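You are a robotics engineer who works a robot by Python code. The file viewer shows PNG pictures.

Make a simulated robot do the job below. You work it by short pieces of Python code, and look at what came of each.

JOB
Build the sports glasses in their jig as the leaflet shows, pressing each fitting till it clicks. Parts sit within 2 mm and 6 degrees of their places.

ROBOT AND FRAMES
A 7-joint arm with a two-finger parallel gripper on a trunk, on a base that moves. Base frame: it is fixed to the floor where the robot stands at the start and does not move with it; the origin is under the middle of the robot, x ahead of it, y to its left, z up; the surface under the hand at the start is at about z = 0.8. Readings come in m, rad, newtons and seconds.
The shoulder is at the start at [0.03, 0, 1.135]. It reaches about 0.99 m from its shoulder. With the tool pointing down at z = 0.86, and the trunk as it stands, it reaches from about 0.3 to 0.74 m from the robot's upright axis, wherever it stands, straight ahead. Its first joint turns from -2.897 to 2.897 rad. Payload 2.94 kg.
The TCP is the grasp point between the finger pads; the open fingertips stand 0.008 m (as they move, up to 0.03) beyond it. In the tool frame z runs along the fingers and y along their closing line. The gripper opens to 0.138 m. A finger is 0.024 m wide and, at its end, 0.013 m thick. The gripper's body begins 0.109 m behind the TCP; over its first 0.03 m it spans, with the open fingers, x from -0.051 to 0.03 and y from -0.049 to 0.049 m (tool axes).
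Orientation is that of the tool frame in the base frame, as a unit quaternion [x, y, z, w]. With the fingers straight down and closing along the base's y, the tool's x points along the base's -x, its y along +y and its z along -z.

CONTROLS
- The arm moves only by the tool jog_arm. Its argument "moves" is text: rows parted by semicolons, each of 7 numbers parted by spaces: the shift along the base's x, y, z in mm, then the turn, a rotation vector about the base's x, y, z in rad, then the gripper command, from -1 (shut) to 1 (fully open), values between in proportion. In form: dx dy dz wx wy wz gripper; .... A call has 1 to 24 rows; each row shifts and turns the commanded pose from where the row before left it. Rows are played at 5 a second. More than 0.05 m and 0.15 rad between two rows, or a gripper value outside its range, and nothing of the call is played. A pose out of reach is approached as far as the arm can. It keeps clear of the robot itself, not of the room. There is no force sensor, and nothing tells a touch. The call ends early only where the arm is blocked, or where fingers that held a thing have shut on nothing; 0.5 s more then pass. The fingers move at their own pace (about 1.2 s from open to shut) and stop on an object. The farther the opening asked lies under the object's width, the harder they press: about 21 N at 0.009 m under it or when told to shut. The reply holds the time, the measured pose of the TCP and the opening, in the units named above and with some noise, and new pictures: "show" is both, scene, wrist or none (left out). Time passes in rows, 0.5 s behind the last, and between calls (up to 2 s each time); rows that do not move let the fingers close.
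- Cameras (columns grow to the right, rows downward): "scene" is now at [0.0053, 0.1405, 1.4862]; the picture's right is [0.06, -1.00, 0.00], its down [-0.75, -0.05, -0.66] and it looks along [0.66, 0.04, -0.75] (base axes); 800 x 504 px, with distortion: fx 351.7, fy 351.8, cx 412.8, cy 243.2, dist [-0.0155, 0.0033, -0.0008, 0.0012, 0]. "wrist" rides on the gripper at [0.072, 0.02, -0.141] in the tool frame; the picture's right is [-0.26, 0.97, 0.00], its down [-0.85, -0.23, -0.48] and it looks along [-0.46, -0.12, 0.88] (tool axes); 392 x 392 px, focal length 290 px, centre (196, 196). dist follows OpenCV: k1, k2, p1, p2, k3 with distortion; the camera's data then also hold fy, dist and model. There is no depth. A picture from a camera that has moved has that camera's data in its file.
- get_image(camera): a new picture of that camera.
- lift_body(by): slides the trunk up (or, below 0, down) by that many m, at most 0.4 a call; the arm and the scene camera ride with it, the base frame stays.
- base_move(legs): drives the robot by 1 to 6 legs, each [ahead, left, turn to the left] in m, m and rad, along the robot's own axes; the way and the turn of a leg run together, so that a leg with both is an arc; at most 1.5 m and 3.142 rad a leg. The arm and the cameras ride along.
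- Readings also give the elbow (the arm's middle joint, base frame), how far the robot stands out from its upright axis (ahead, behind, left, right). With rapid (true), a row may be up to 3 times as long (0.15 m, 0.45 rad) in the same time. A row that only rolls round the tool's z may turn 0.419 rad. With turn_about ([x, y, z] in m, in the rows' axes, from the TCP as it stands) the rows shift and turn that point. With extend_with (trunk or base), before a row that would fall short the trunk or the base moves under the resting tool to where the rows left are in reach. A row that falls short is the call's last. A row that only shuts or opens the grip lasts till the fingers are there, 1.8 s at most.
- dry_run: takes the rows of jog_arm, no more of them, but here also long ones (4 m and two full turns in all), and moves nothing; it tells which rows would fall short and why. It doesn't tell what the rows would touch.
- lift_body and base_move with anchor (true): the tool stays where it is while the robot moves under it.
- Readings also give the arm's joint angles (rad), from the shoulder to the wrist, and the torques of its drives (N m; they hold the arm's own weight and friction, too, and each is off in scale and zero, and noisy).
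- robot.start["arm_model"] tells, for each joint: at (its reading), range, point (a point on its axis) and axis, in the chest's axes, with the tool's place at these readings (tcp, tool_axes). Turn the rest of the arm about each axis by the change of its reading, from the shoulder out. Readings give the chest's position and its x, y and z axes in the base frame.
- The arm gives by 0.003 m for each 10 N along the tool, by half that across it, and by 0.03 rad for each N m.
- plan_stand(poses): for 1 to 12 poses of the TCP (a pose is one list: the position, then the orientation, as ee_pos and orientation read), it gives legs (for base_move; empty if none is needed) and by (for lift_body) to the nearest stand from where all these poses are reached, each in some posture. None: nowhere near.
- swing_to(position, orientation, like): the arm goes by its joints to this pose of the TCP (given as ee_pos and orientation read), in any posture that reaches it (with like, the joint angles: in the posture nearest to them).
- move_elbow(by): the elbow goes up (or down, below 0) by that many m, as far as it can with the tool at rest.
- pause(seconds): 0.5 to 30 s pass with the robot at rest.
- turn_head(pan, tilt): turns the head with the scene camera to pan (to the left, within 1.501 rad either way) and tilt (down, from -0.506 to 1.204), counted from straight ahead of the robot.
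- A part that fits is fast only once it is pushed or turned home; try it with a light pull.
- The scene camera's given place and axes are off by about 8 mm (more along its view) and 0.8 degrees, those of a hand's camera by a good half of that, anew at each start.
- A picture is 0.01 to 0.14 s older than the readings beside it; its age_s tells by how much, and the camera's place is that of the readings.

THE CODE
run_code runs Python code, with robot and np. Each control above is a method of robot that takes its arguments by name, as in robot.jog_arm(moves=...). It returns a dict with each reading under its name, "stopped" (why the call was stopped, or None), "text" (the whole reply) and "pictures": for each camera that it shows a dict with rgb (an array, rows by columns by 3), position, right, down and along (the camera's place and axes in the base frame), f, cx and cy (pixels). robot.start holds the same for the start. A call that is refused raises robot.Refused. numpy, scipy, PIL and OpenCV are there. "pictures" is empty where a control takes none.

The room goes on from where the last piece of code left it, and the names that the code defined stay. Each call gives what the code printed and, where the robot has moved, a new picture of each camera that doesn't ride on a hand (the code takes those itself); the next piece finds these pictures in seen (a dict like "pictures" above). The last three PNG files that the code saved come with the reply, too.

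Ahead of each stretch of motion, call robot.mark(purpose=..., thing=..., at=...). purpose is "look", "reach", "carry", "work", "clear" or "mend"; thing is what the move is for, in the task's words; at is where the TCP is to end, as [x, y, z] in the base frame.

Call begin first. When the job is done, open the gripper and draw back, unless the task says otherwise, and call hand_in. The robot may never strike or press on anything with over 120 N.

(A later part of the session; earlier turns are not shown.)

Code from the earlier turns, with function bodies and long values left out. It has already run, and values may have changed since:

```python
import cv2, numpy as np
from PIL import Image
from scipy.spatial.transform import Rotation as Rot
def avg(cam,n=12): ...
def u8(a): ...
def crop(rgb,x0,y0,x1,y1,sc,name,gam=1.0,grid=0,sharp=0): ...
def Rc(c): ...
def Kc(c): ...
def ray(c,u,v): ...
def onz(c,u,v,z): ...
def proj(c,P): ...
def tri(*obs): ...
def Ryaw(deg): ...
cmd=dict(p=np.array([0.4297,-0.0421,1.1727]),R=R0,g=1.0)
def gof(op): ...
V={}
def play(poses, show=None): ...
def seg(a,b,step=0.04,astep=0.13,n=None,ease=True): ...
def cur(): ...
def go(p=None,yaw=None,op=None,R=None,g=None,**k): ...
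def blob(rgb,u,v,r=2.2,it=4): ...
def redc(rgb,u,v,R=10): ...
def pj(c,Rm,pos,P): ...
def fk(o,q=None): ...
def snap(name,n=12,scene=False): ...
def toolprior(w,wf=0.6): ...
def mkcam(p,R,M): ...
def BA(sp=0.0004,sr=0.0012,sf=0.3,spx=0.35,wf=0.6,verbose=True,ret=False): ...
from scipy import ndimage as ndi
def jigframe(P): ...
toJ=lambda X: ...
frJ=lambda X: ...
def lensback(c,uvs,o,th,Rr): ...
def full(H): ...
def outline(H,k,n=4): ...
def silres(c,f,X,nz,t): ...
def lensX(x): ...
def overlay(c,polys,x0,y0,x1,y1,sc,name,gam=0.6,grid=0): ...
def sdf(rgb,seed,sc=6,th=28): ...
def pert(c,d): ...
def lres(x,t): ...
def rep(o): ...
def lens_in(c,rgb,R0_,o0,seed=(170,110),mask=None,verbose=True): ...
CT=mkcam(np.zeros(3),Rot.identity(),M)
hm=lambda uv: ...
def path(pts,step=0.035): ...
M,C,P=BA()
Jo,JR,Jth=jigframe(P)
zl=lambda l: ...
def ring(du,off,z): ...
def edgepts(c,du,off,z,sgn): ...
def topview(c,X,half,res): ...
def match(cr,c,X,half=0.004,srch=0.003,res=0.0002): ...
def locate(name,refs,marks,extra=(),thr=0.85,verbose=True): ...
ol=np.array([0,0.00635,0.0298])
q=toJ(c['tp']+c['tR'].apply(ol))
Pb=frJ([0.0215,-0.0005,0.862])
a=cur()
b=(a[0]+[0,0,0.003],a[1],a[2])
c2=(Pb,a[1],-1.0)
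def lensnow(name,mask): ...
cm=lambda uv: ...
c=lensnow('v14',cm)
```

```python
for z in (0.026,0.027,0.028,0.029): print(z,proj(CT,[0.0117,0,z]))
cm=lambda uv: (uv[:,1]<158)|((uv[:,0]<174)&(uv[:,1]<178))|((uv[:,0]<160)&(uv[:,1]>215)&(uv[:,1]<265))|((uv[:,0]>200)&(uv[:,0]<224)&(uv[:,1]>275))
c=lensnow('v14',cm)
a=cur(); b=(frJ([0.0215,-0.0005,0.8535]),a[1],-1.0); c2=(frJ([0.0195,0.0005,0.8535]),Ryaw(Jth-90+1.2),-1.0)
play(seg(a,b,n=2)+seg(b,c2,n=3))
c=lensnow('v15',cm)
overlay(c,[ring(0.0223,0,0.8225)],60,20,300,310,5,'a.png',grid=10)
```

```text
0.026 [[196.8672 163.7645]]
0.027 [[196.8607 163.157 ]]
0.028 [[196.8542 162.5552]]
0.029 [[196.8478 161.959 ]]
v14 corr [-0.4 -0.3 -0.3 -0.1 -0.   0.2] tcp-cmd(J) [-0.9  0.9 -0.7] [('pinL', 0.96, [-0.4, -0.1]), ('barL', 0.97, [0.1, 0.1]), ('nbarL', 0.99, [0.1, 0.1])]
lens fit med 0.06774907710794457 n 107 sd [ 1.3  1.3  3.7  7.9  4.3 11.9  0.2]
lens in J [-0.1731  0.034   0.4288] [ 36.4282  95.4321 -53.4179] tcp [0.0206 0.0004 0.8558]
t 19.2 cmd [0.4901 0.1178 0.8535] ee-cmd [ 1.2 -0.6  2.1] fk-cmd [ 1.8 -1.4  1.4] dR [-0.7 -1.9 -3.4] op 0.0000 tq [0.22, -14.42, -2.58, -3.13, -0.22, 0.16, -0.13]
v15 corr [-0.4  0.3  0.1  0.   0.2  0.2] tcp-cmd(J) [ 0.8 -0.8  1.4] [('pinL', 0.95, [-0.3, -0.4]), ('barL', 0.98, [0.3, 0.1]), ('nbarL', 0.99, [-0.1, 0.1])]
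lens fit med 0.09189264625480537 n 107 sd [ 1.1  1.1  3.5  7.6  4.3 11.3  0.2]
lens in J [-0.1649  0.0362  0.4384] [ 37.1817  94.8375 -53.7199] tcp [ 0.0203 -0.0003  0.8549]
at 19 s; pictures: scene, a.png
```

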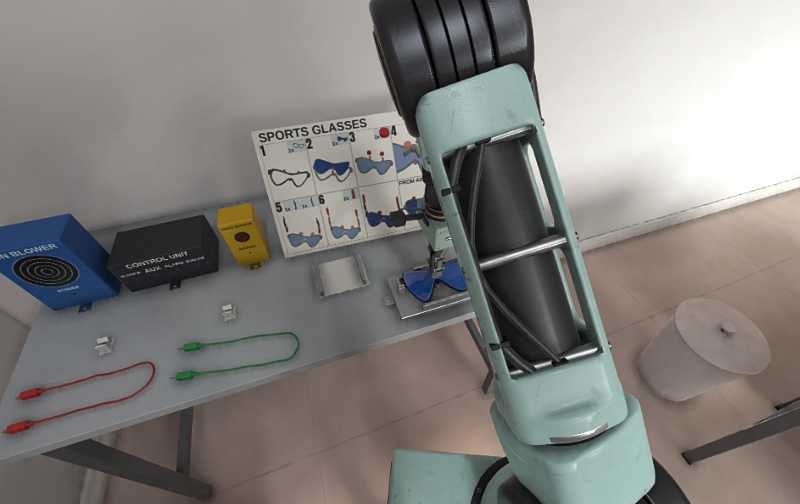

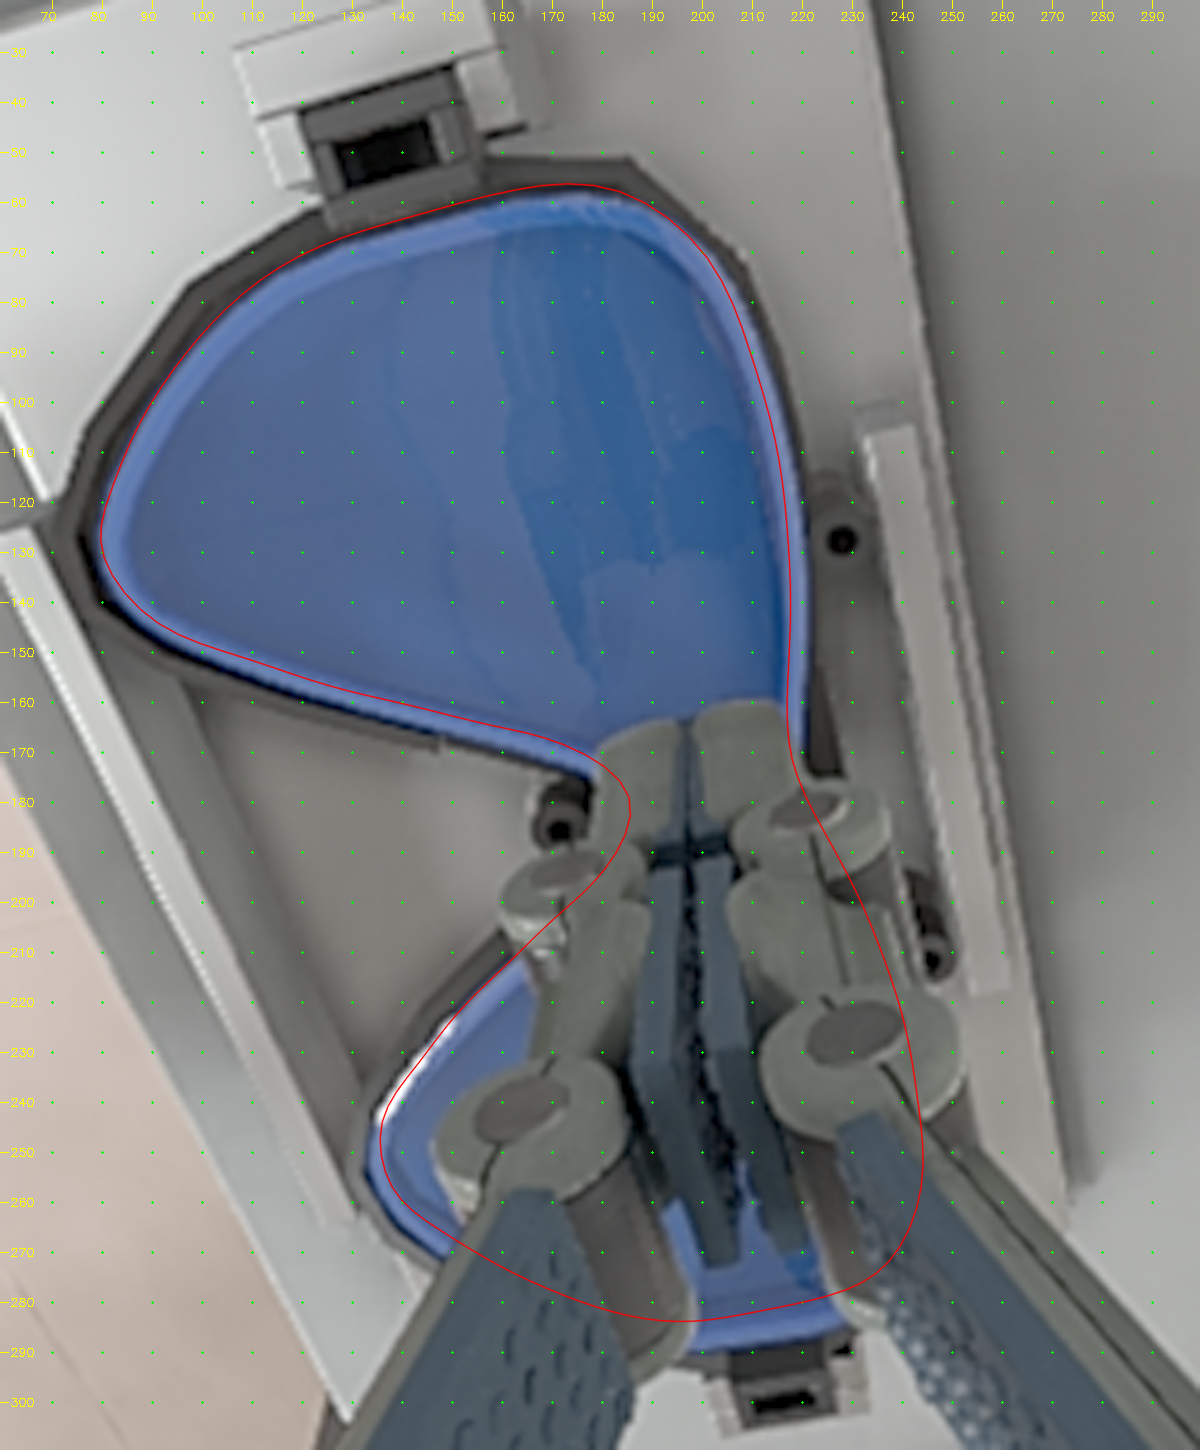

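```python
def sdf(rgb,seed=None,sc=6,th=28):
    a=cv2.resize(rgb.astype(np.float32),None,fx=sc,fy=sc,interpolation=cv2.INTER_CUBIC)
    m=(a[...,2]-a[...,1])>th; lab,n=ndi.label(m); sz=np.bincount(lab.ravel()); sz[0]=0; m=ndi.binary_fill_holes(sz[lab]>100*sc*sc)
    d=(ndi.distance_transform_edt(~m)-ndi.distance_transform_edt(m))/sc
    d=ndi.gaussian_filter(d,2)
    return (lambda uv: ndi.map_coordinates(d,[(uv[:,1]+.5)*sc-.5,(uv[:,0]+.5)*sc-.5],order=1,mode='nearest')),m
c=lensnow('v15',cm)
go(frJ([0.0172,0.0015,0.8535]),n=3)
c=lensnow('v16',cm)
overlay(c,[ring(0.0223,0,0.8225)],60,20,300,310,5,'a.png',grid=10)
```

```text
v15 corr [-0.4  0.3  0.1  0.   0.2  0.2] tcp-cmd(J) [ 0.8 -0.8  1.4] [('pinL', 0.95, [-0.3, -0.4]), ('barL', 0.98, [0.3, 0.1]), ('nbarL', 0.99, [-0.1, 0.1])]
lens fit med 0.1438935822839077 n 107 sd [0.1 0.1 0.4 3.2 3.7 1.8 0.1]
lens in J [ 0.0229 -0.0012  0.8266] [ 0.1895 -2.0843 -0.7359] tcp [ 0.0203 -0.0003  0.8549]
t 20.1 cmd [0.4876 0.1178 0.8535] ee-cmd [-0.8 -0.4 -0.1] fk-cmd [-0.1 -1.  -0.6] dR [-1.   1.3 -3.8] op 0.0000 tq [-0.14, -15.81, -2.04, -4.15, 0.09, -0.03, -0.07]
v16 corr [-0.1 -0.2  0.4  0.   0.2  0.4] tcp-cmd(J) [-0.9 -0.7 -0. ] [('pinL', 0.94, [-0.2, -0.5]), ('barL', 0.97, [0.3, 0.2]), ('nbarL', 0.99, [-0.2, 0.3])]
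lens fit med 0.13118203721273158 n 102 sd [0.1 0.1 0.4 3.3 3.7 1.6 0.1]
lens in J [0.021  0.0001 0.8249] [ 0.1902 -0.2247  0.138 ] tcp [0.0163 0.0008 0.8535]
at 20 s; pictures: scene, a.png
```

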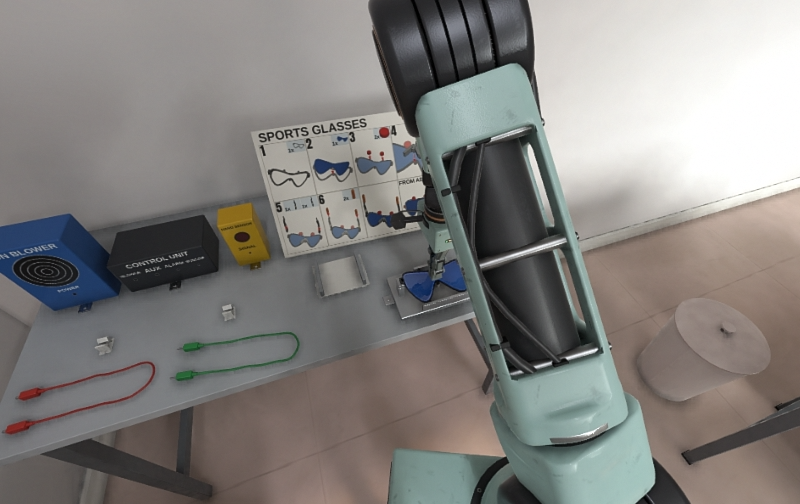

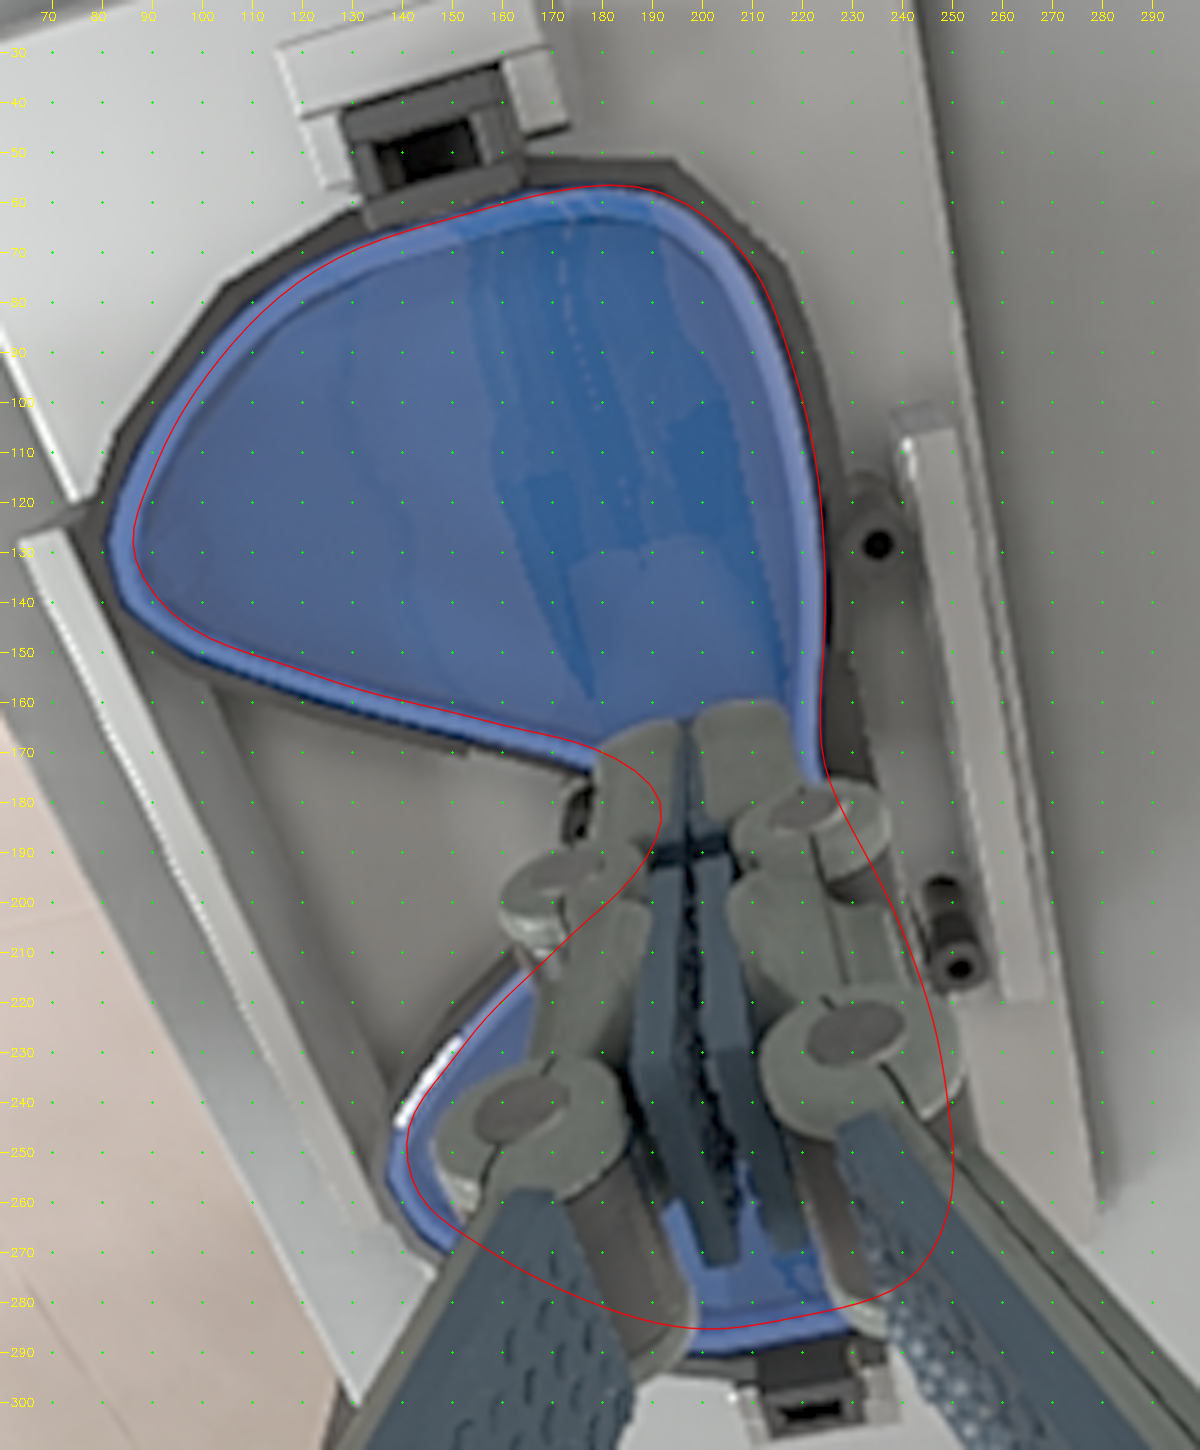

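```python
def force(o,o0):
    # vertical force estimate from torque change
    q=np.array(o['joint angles']); J=np.array([(fk(o,q+np.eye(7)[j]*1e-4)[0]-fk(o,q)[0])/1e-4 for j in range(7)])
    dt=np.array(o['joint torques'])-np.array(o0['joint torques'])
    return np.round(-np.linalg.lstsq(J,dt,rcond=None)[0]@JR,1)
o0=V['v14']['o']
a=cur(); b=(frJ([0.0200,0.0003,0.8533]),Ryaw(Jth-90+0.6),-1.0); c2=(frJ([0.0208,0.0,0.8495]),b[1],-1.0)
o=play(seg(a,b,n=2)+seg(b,c2,n=3)); print(force(o,o0))
c=lensnow('v17',cm)
overlay(c,[ring(0.0223,0,0.8225)],60,20,300,310,5,'a.png',grid=10)
```

```text
t 21.2 cmd [0.4915 0.1178 0.8495] ee-cmd [-1.8  0.4  4. ] fk-cmd [-0.5 -2.1  3.6] dR [-1.9  2.  -1.8] op 0.0000 tq [0.58, -12.5, -1.29, -4.14, 0.27, -0.51, -0.13]
[-2.7  0.3  8.8]
v17 corr [-0.7  0.4 -0.3 -0.   0.   0.2] tcp-cmd(J) [-1.6 -0.1  3.4] [('pinL', 0.95, [-0.3, -0.1]), ('barL', 0.99, [0.1, -0.1]), ('nbarL', 0.99, [0.1, 0.0])]
lens fit med 0.1352383208430434 n 105 sd [0.1 0.1 0.4 3.3 3.9 1.9 0.1]
lens in J [0.0218 0.0001 0.8248] [ 0.287  -0.4485  0.0391] tcp [ 0.0192 -0.0001  0.8529]
at 21 s; pictures: scene, a.png
```

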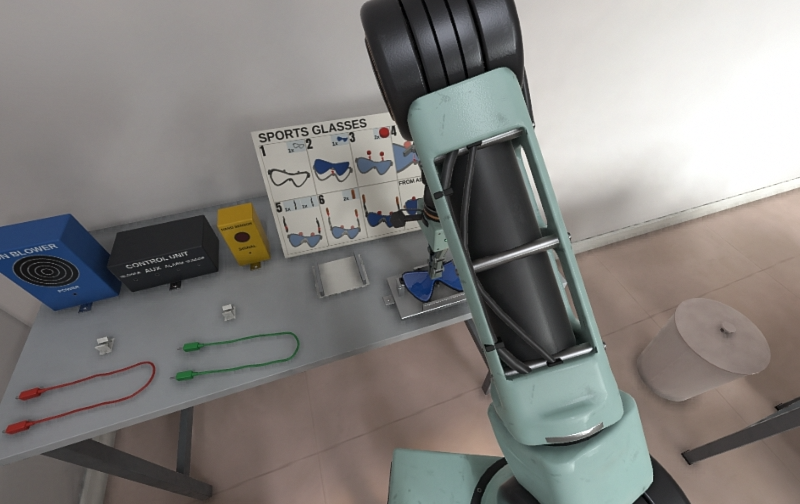

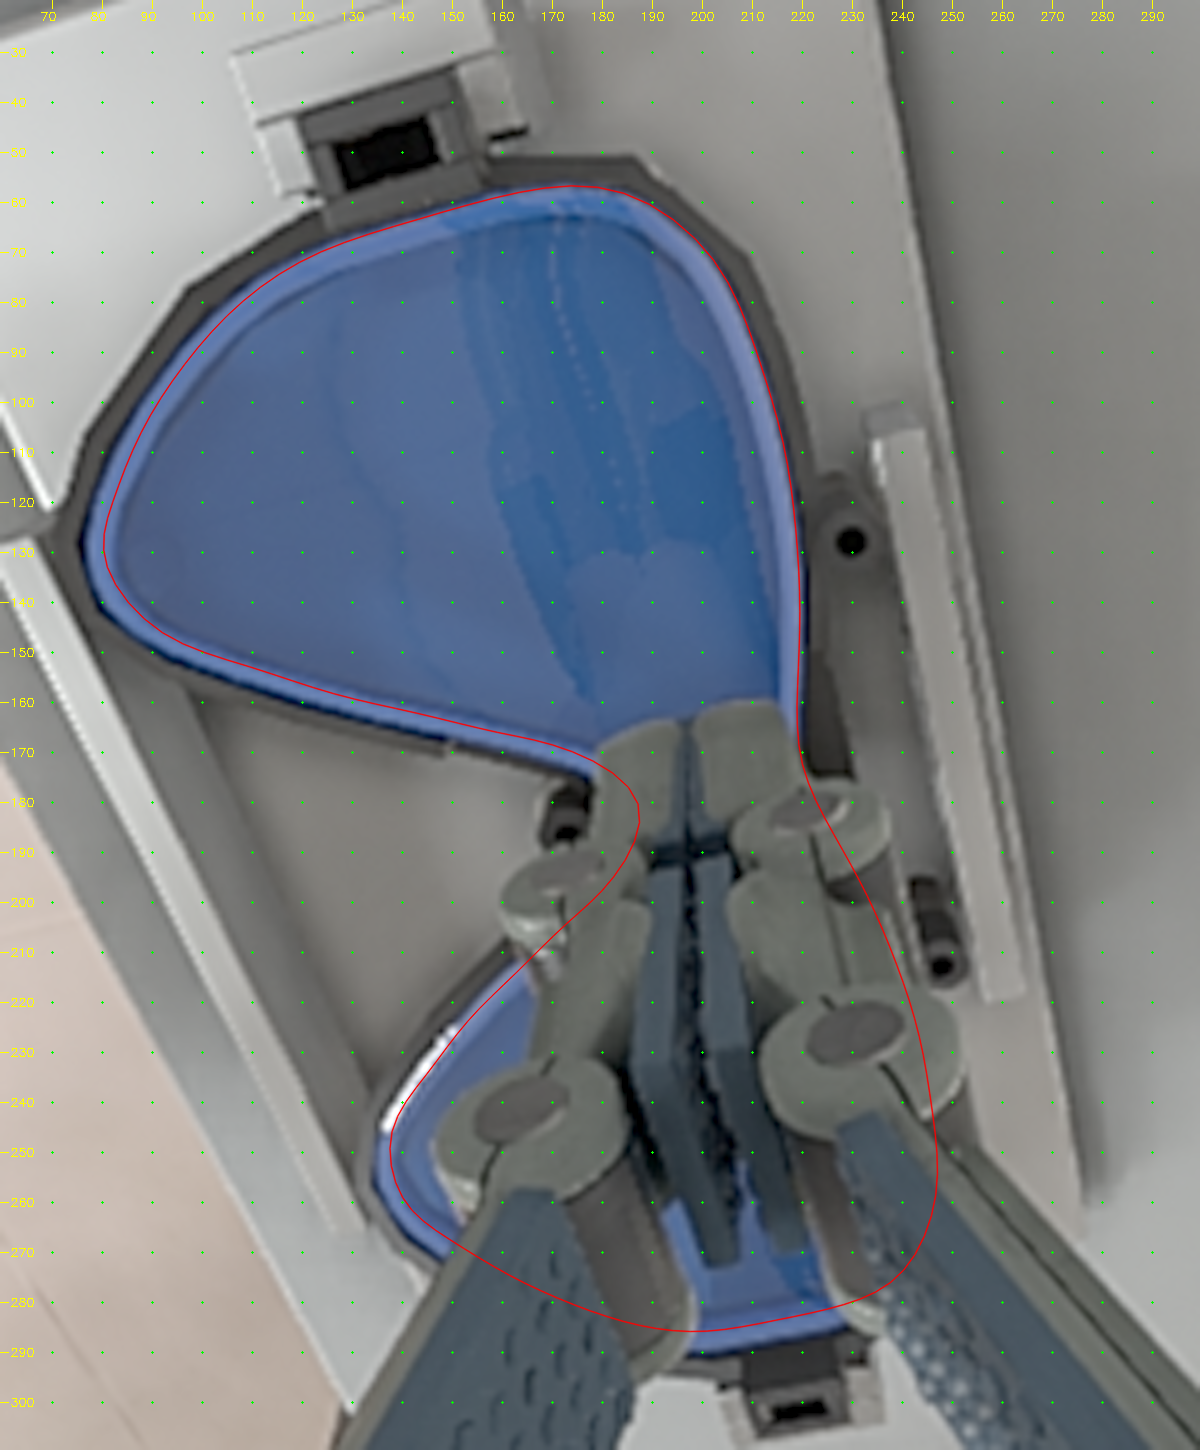

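```python
o=go(frJ([0.0208,0,0.8445]),n=4); print(force(o,o0),o['joint angles'])
c=lensnow('v18',cm)
overlay(c,[ring(0.0223,0,0.8225)],60,20,300,310,5,'a.png',grid=10)
```

```text
t 22.1 cmd [0.4915 0.1178 0.8445] ee-cmd [-1.7  0.4  8.8] fk-cmd [-1.   0.2  7.2] dR [-0.4  3.9 -2.4] op 0.0000 tq [0.65, -9.95, -0.6, -3.56, 0.43, -1.62, -0.03]
[-5.2  0.9 16.3] [-0.6, 0.731, -0.447, 1.864, 0.489, 0.663, 1.009]
v18 corr [-0.3 -1.   0.3 -0.   0.2  0.4] tcp-cmd(J) [-1.6 -0.1  8. ] [('pinL', 0.96, [-0.2, -0.0]), ('barL', 0.99, [0.2, -0.0]), ('nbarL', 0.99, [-0.0, 0.2])]
lens fit med 0.1342448333242576 n 105 sd [0.1 0.1 0.4 3.4 3.9 2.  0.1]
lens in J [0.0218 0.0001 0.8246] [ 0.3249 -0.3546  0.074 ] tcp [ 0.0192 -0.0001  0.8525]
at 22 s; pictures: scene, a.png
```

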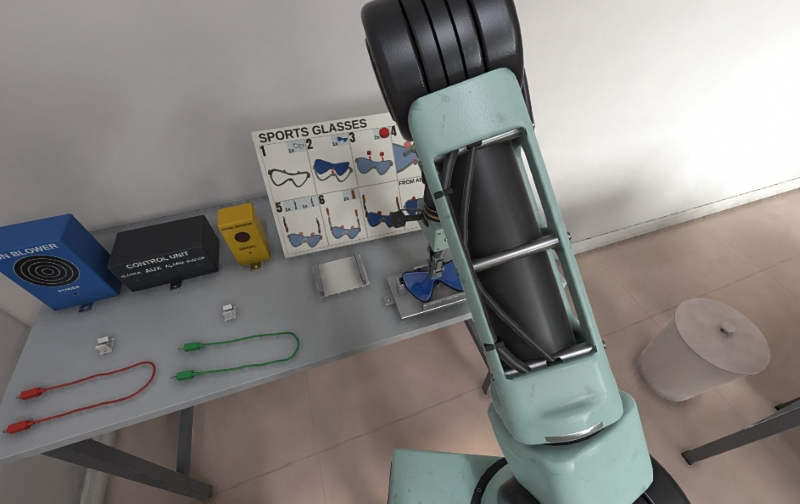

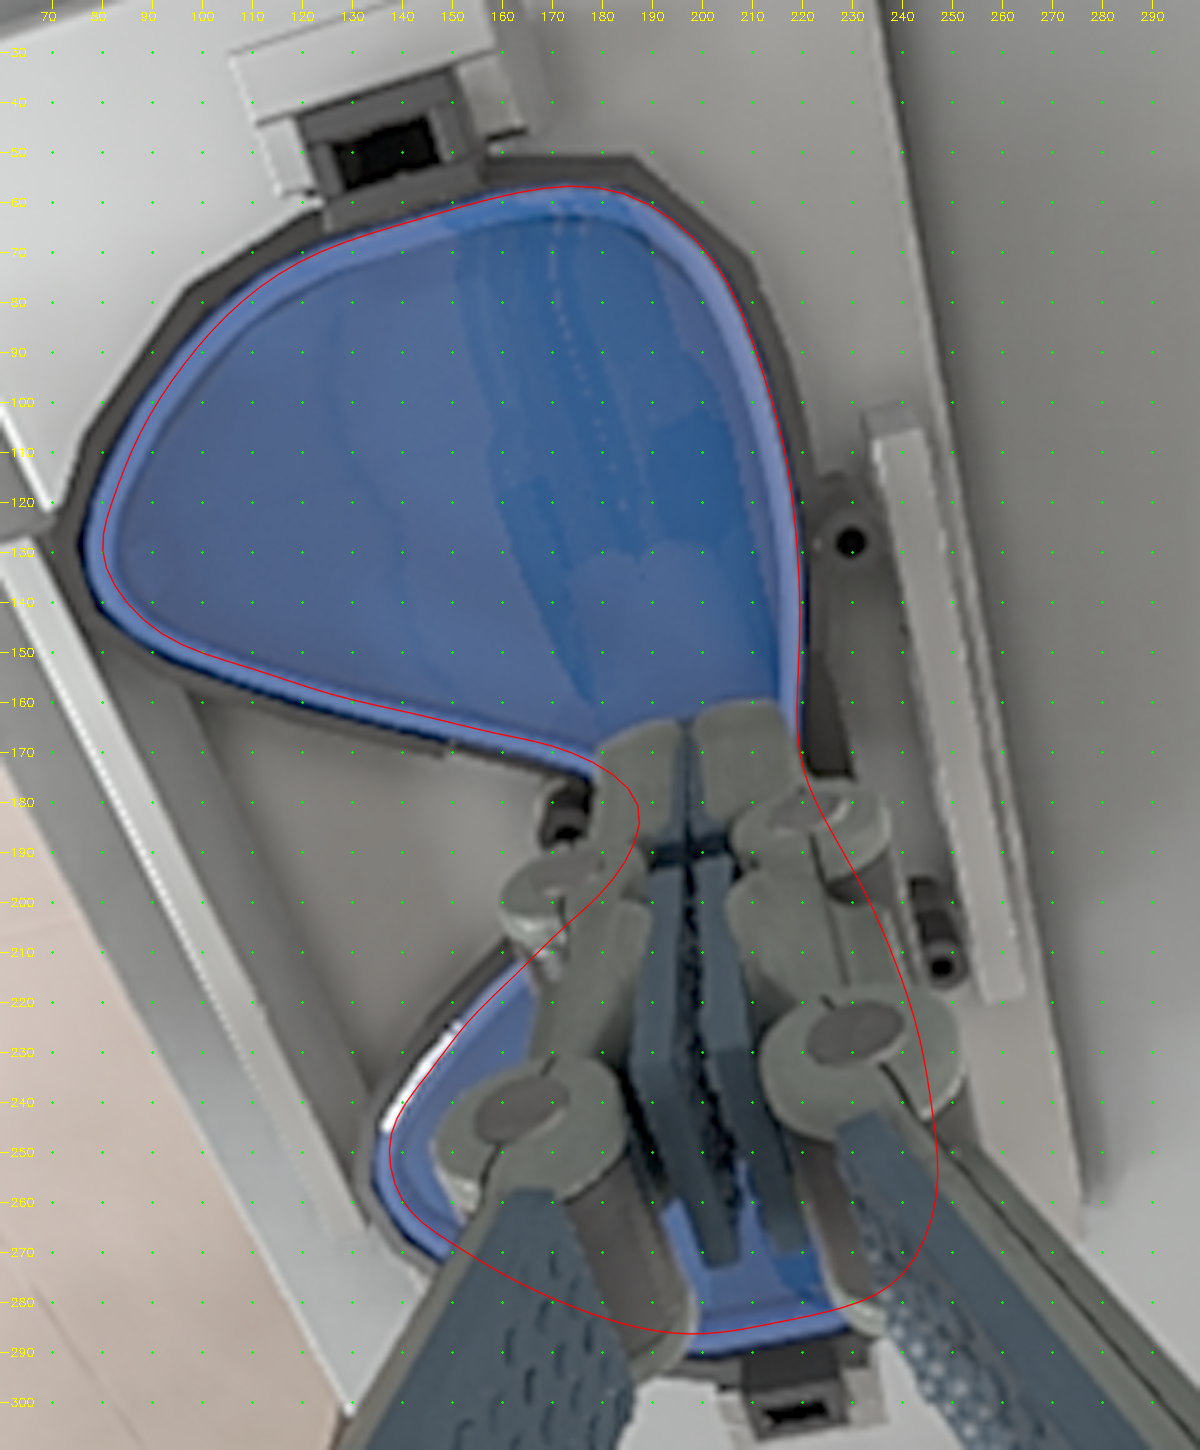

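```python
o=go(frJ([0.0205,0,0.8400]),n=3); print(force(o,o0),o['joint angles'])
c=lensnow('v19',cm)
a=crop(V['v18']['rgb'],60,20,300,310,3,None,gam=0.6);b=crop(V['v19']['rgb'],60,20,300,310,3,None,gam=0.6)
Image.fromarray(np.hstack([a,b])).save('a.png')
a=crop(V['v1']['rgb'],110,195,260,340,6,None,gam=0.7,grid=10,sharp=0.7);b=crop(V['v2']['rgb'],125,215,275,360,6,None,gam=0.7,grid=10,sharp=0.7)
Image.fromarray(np.hstack([a,b])).save('b.png')
a=crop(V['v5']['rgb'],280,0,392,392,4,None,gam=0.8,sharp=0.7);b=crop(V['v7']['rgb'],280,0,392,392,4,None,gam=0.8,sharp=0.7);d=crop(V['v4']['rgb'],280,0,392,392,4,None,gam=0.8,sharp=0.7)
Image.fromarray(np.rot90(np.hstack([a,b,d]))).save('c.png')
```

```text
t 23.0 cmd [0.4912 0.1177 0.84  ] ee-cmd [-1.3  0.5 13.2] fk-cmd [-0.7  0.3 11.8] dR [ 0.1  0.1 -0.5] op 0.0000 tq [0.54, -6.14, 0.03, -2.21, 0.4, -1.54, -0.03]
[-5.8  1.1 24.9] [-0.599, 0.73, -0.445, 1.866, 0.489, 0.658, 1.007]
v19 corr [-0.3 -1.2  0.  -0.1 -0.  -0. ] tcp-cmd(J) [-1.1 -0.1 12.3] [('pinL', 0.95, [-0.4, 0.1]), ('barL', 0.99, [0.2, 0.1]), ('nbarL', 0.99, [0.1, 0.0])]
lens fit med 0.15065724246167012 n 105 sd [0.1 0.1 0.3 3.5 4.1 2.1 0.1]
lens in J [0.022  0.     0.8244] [ 0.2584 -0.368   0.0851] tcp [ 0.0194 -0.0001  0.8523]
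at 23 s; pictures: scene, a.png, b.png, c.png
```

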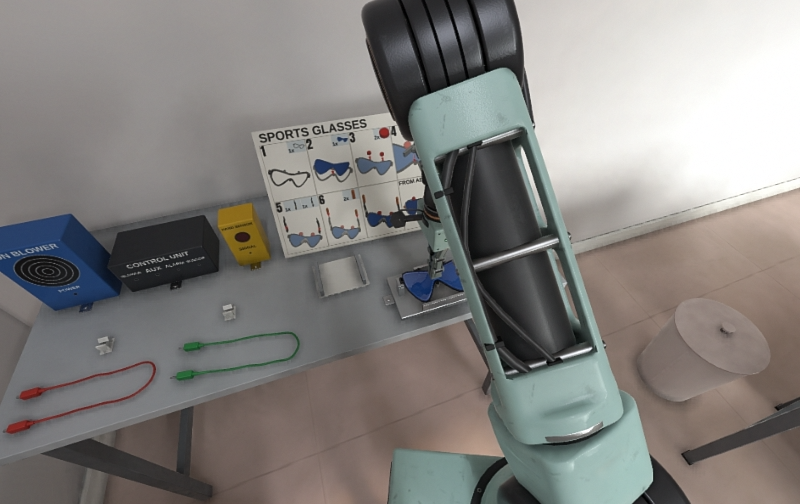

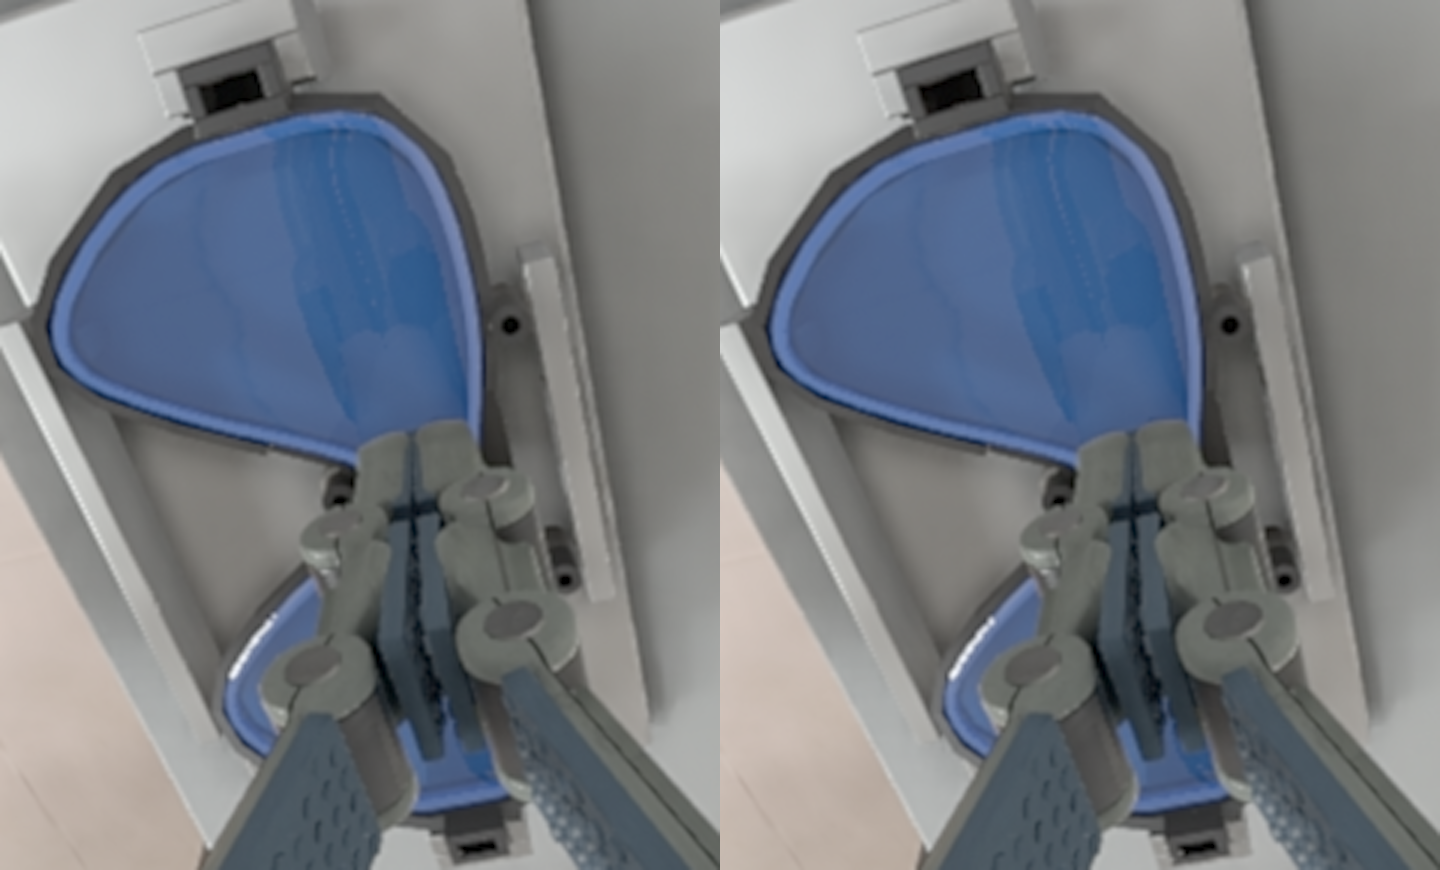

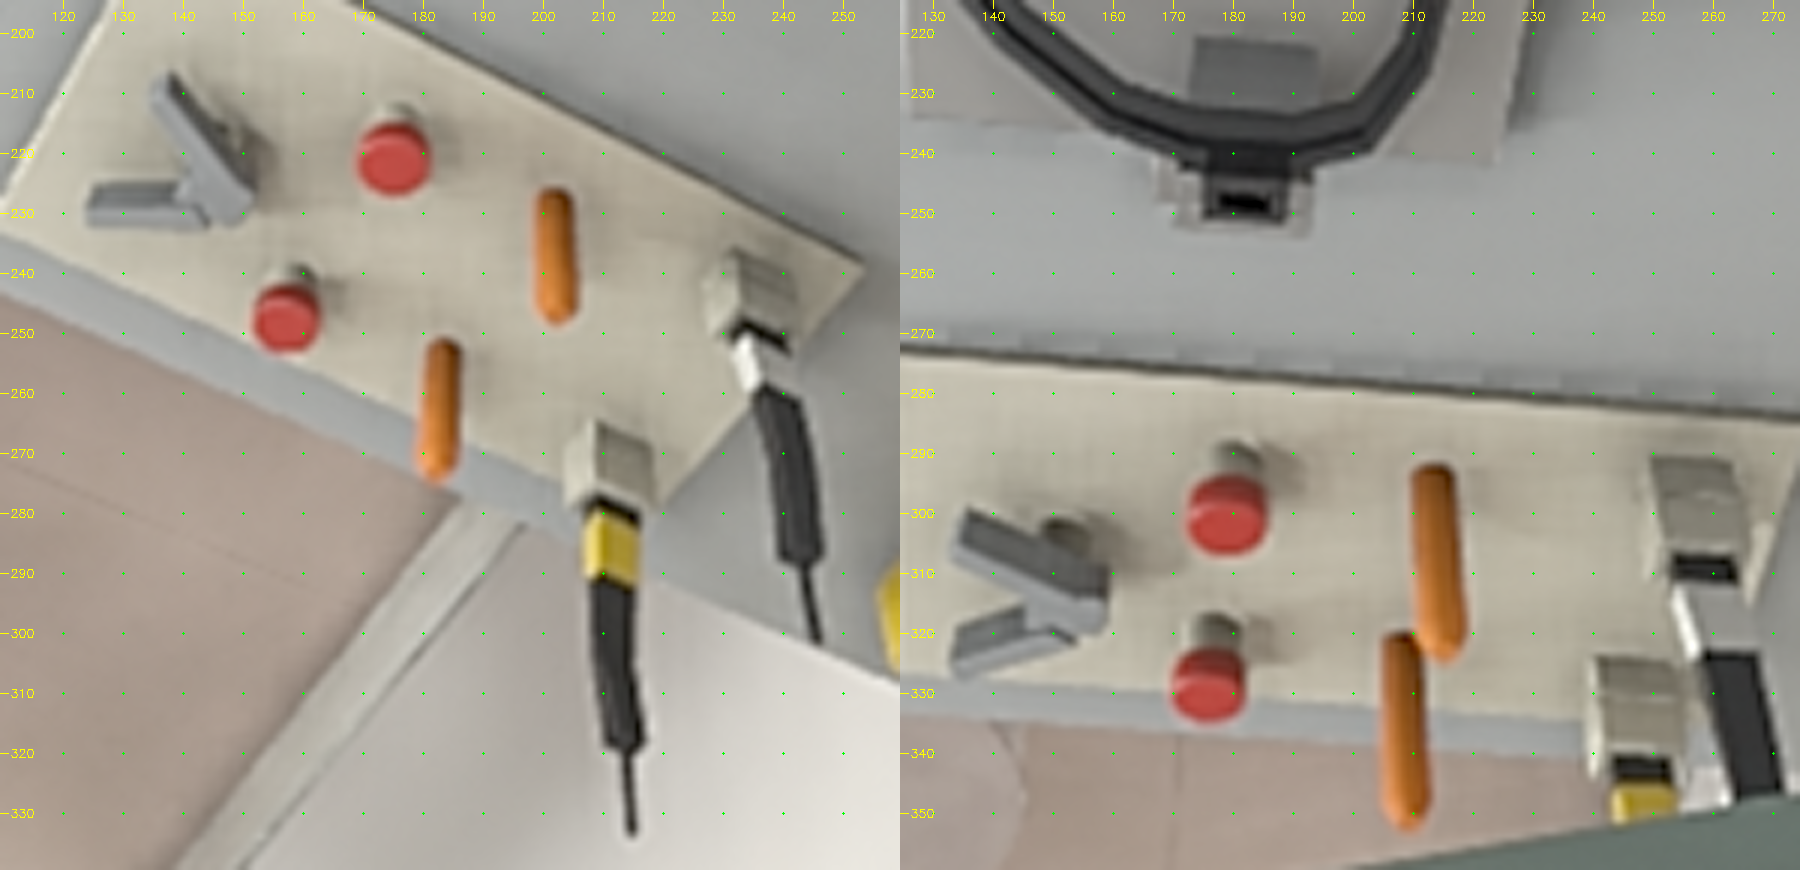

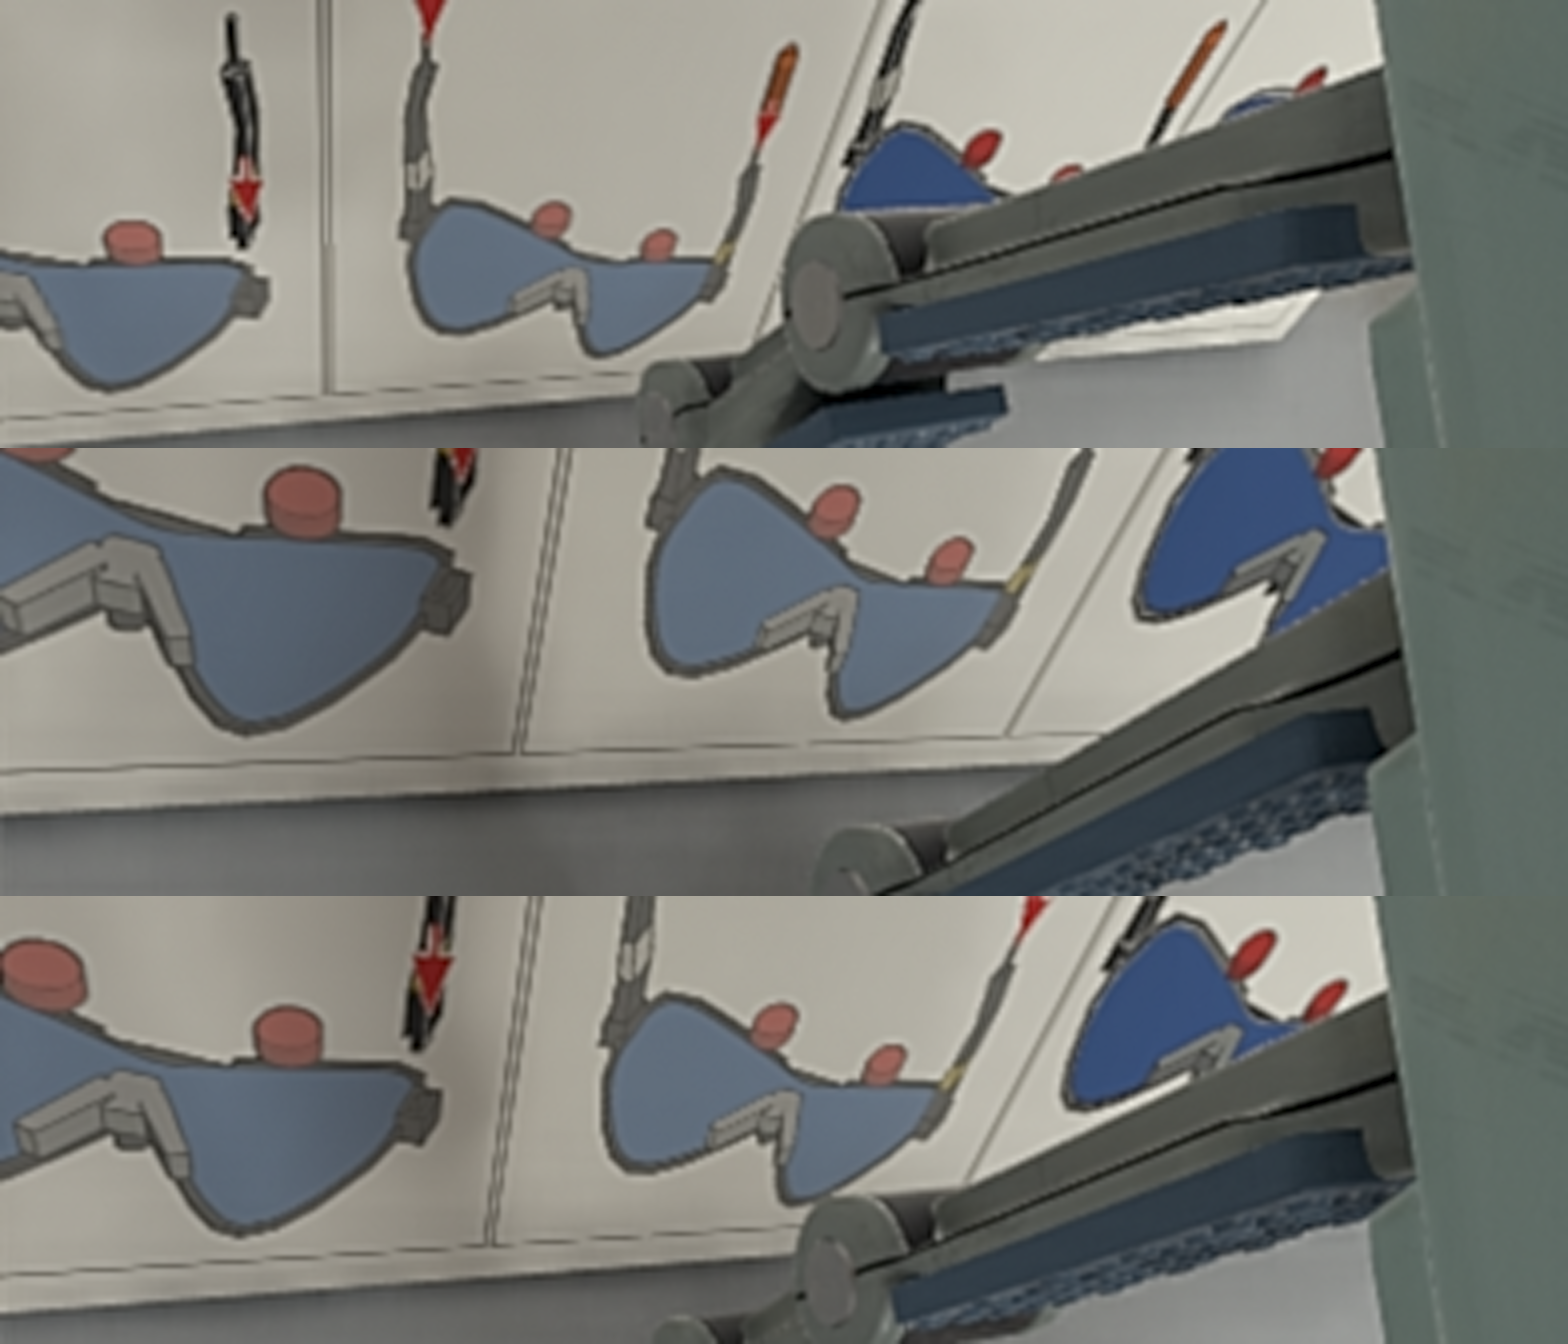

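```python
for n,ob in dict(orA=[('v1',202,245.3),('v2',215,321),('v0',221,192)],orB=[('v1',182.3,271.5),('v2',209,349.5),('v0',197,208.5)],tW=[('v1',245.5,301),('v0',247,234.5)],tY=[('v1',214.6,333.3),('v0',214.5,254.5),('S0',520.5,194)],noseApex=[('v1',150,231.5),('v2',158,319)]).items():
    X,e=tri(*[(C[k],u,v) for k,u,v in ob]); print(n,toJ(X),np.abs(e).max())
YU=Jth-90
A=toJ(P['redA']); print(A)
robot.mark(purpose='reach',thing='first red pin',at=list(frJ([A[0],A[1],0.847])))
path([(frJ([0.020,0,0.856]),YU,0.0),(frJ([0.020,-0.004,0.880]),YU,0.0),(frJ([0.019,-0.03,0.902]),YU,0.012),(frJ([A[0]+0.001,A[1]+0.035,0.902]),YU,0.032,0.045),(frJ([A[0],A[1]+0.008,0.888]),YU,0.032),(frJ([A[0],A[1],0.874]),YU,0.032),(frJ([A[0],A[1],0.866]),YU,0.032)])
w=snap('v20'); crop(w['rgb'],0,0,392,392,3,'a.png',grid=20,sharp=0.7,gam=0.7); crop(w['rgb'],100,110,320,270,7,'b.png',grid=10,sharp=0.7,gam=0.7)
```

```text
orA [ 0.0585 -0.1961  0.8461] 0.5
orB [ 0.0585 -0.2526  0.8458] 0.3
tW [ 0.1134 -0.1904  0.9227] 0.2
tY [ 0.1132 -0.2595  0.9219] 0.6
noseApex [-0.0104 -0.2265  0.8257] 0.2
[ 0.0143 -0.1964  0.8195]
t 25.3 cmd [ 0.5643 -0.0647  0.866 ] ee-cmd [-3.5  0.4  2.3] fk-cmd [-3.3  1.   2.2] dR [ 1.  -0.8  1.2] op 0.0317 tq [0.1, -17.52, -2.33, -4.88, 0.12, -0.13, -0.1]
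at 25 s; pictures: scene, a.png, b.png
```

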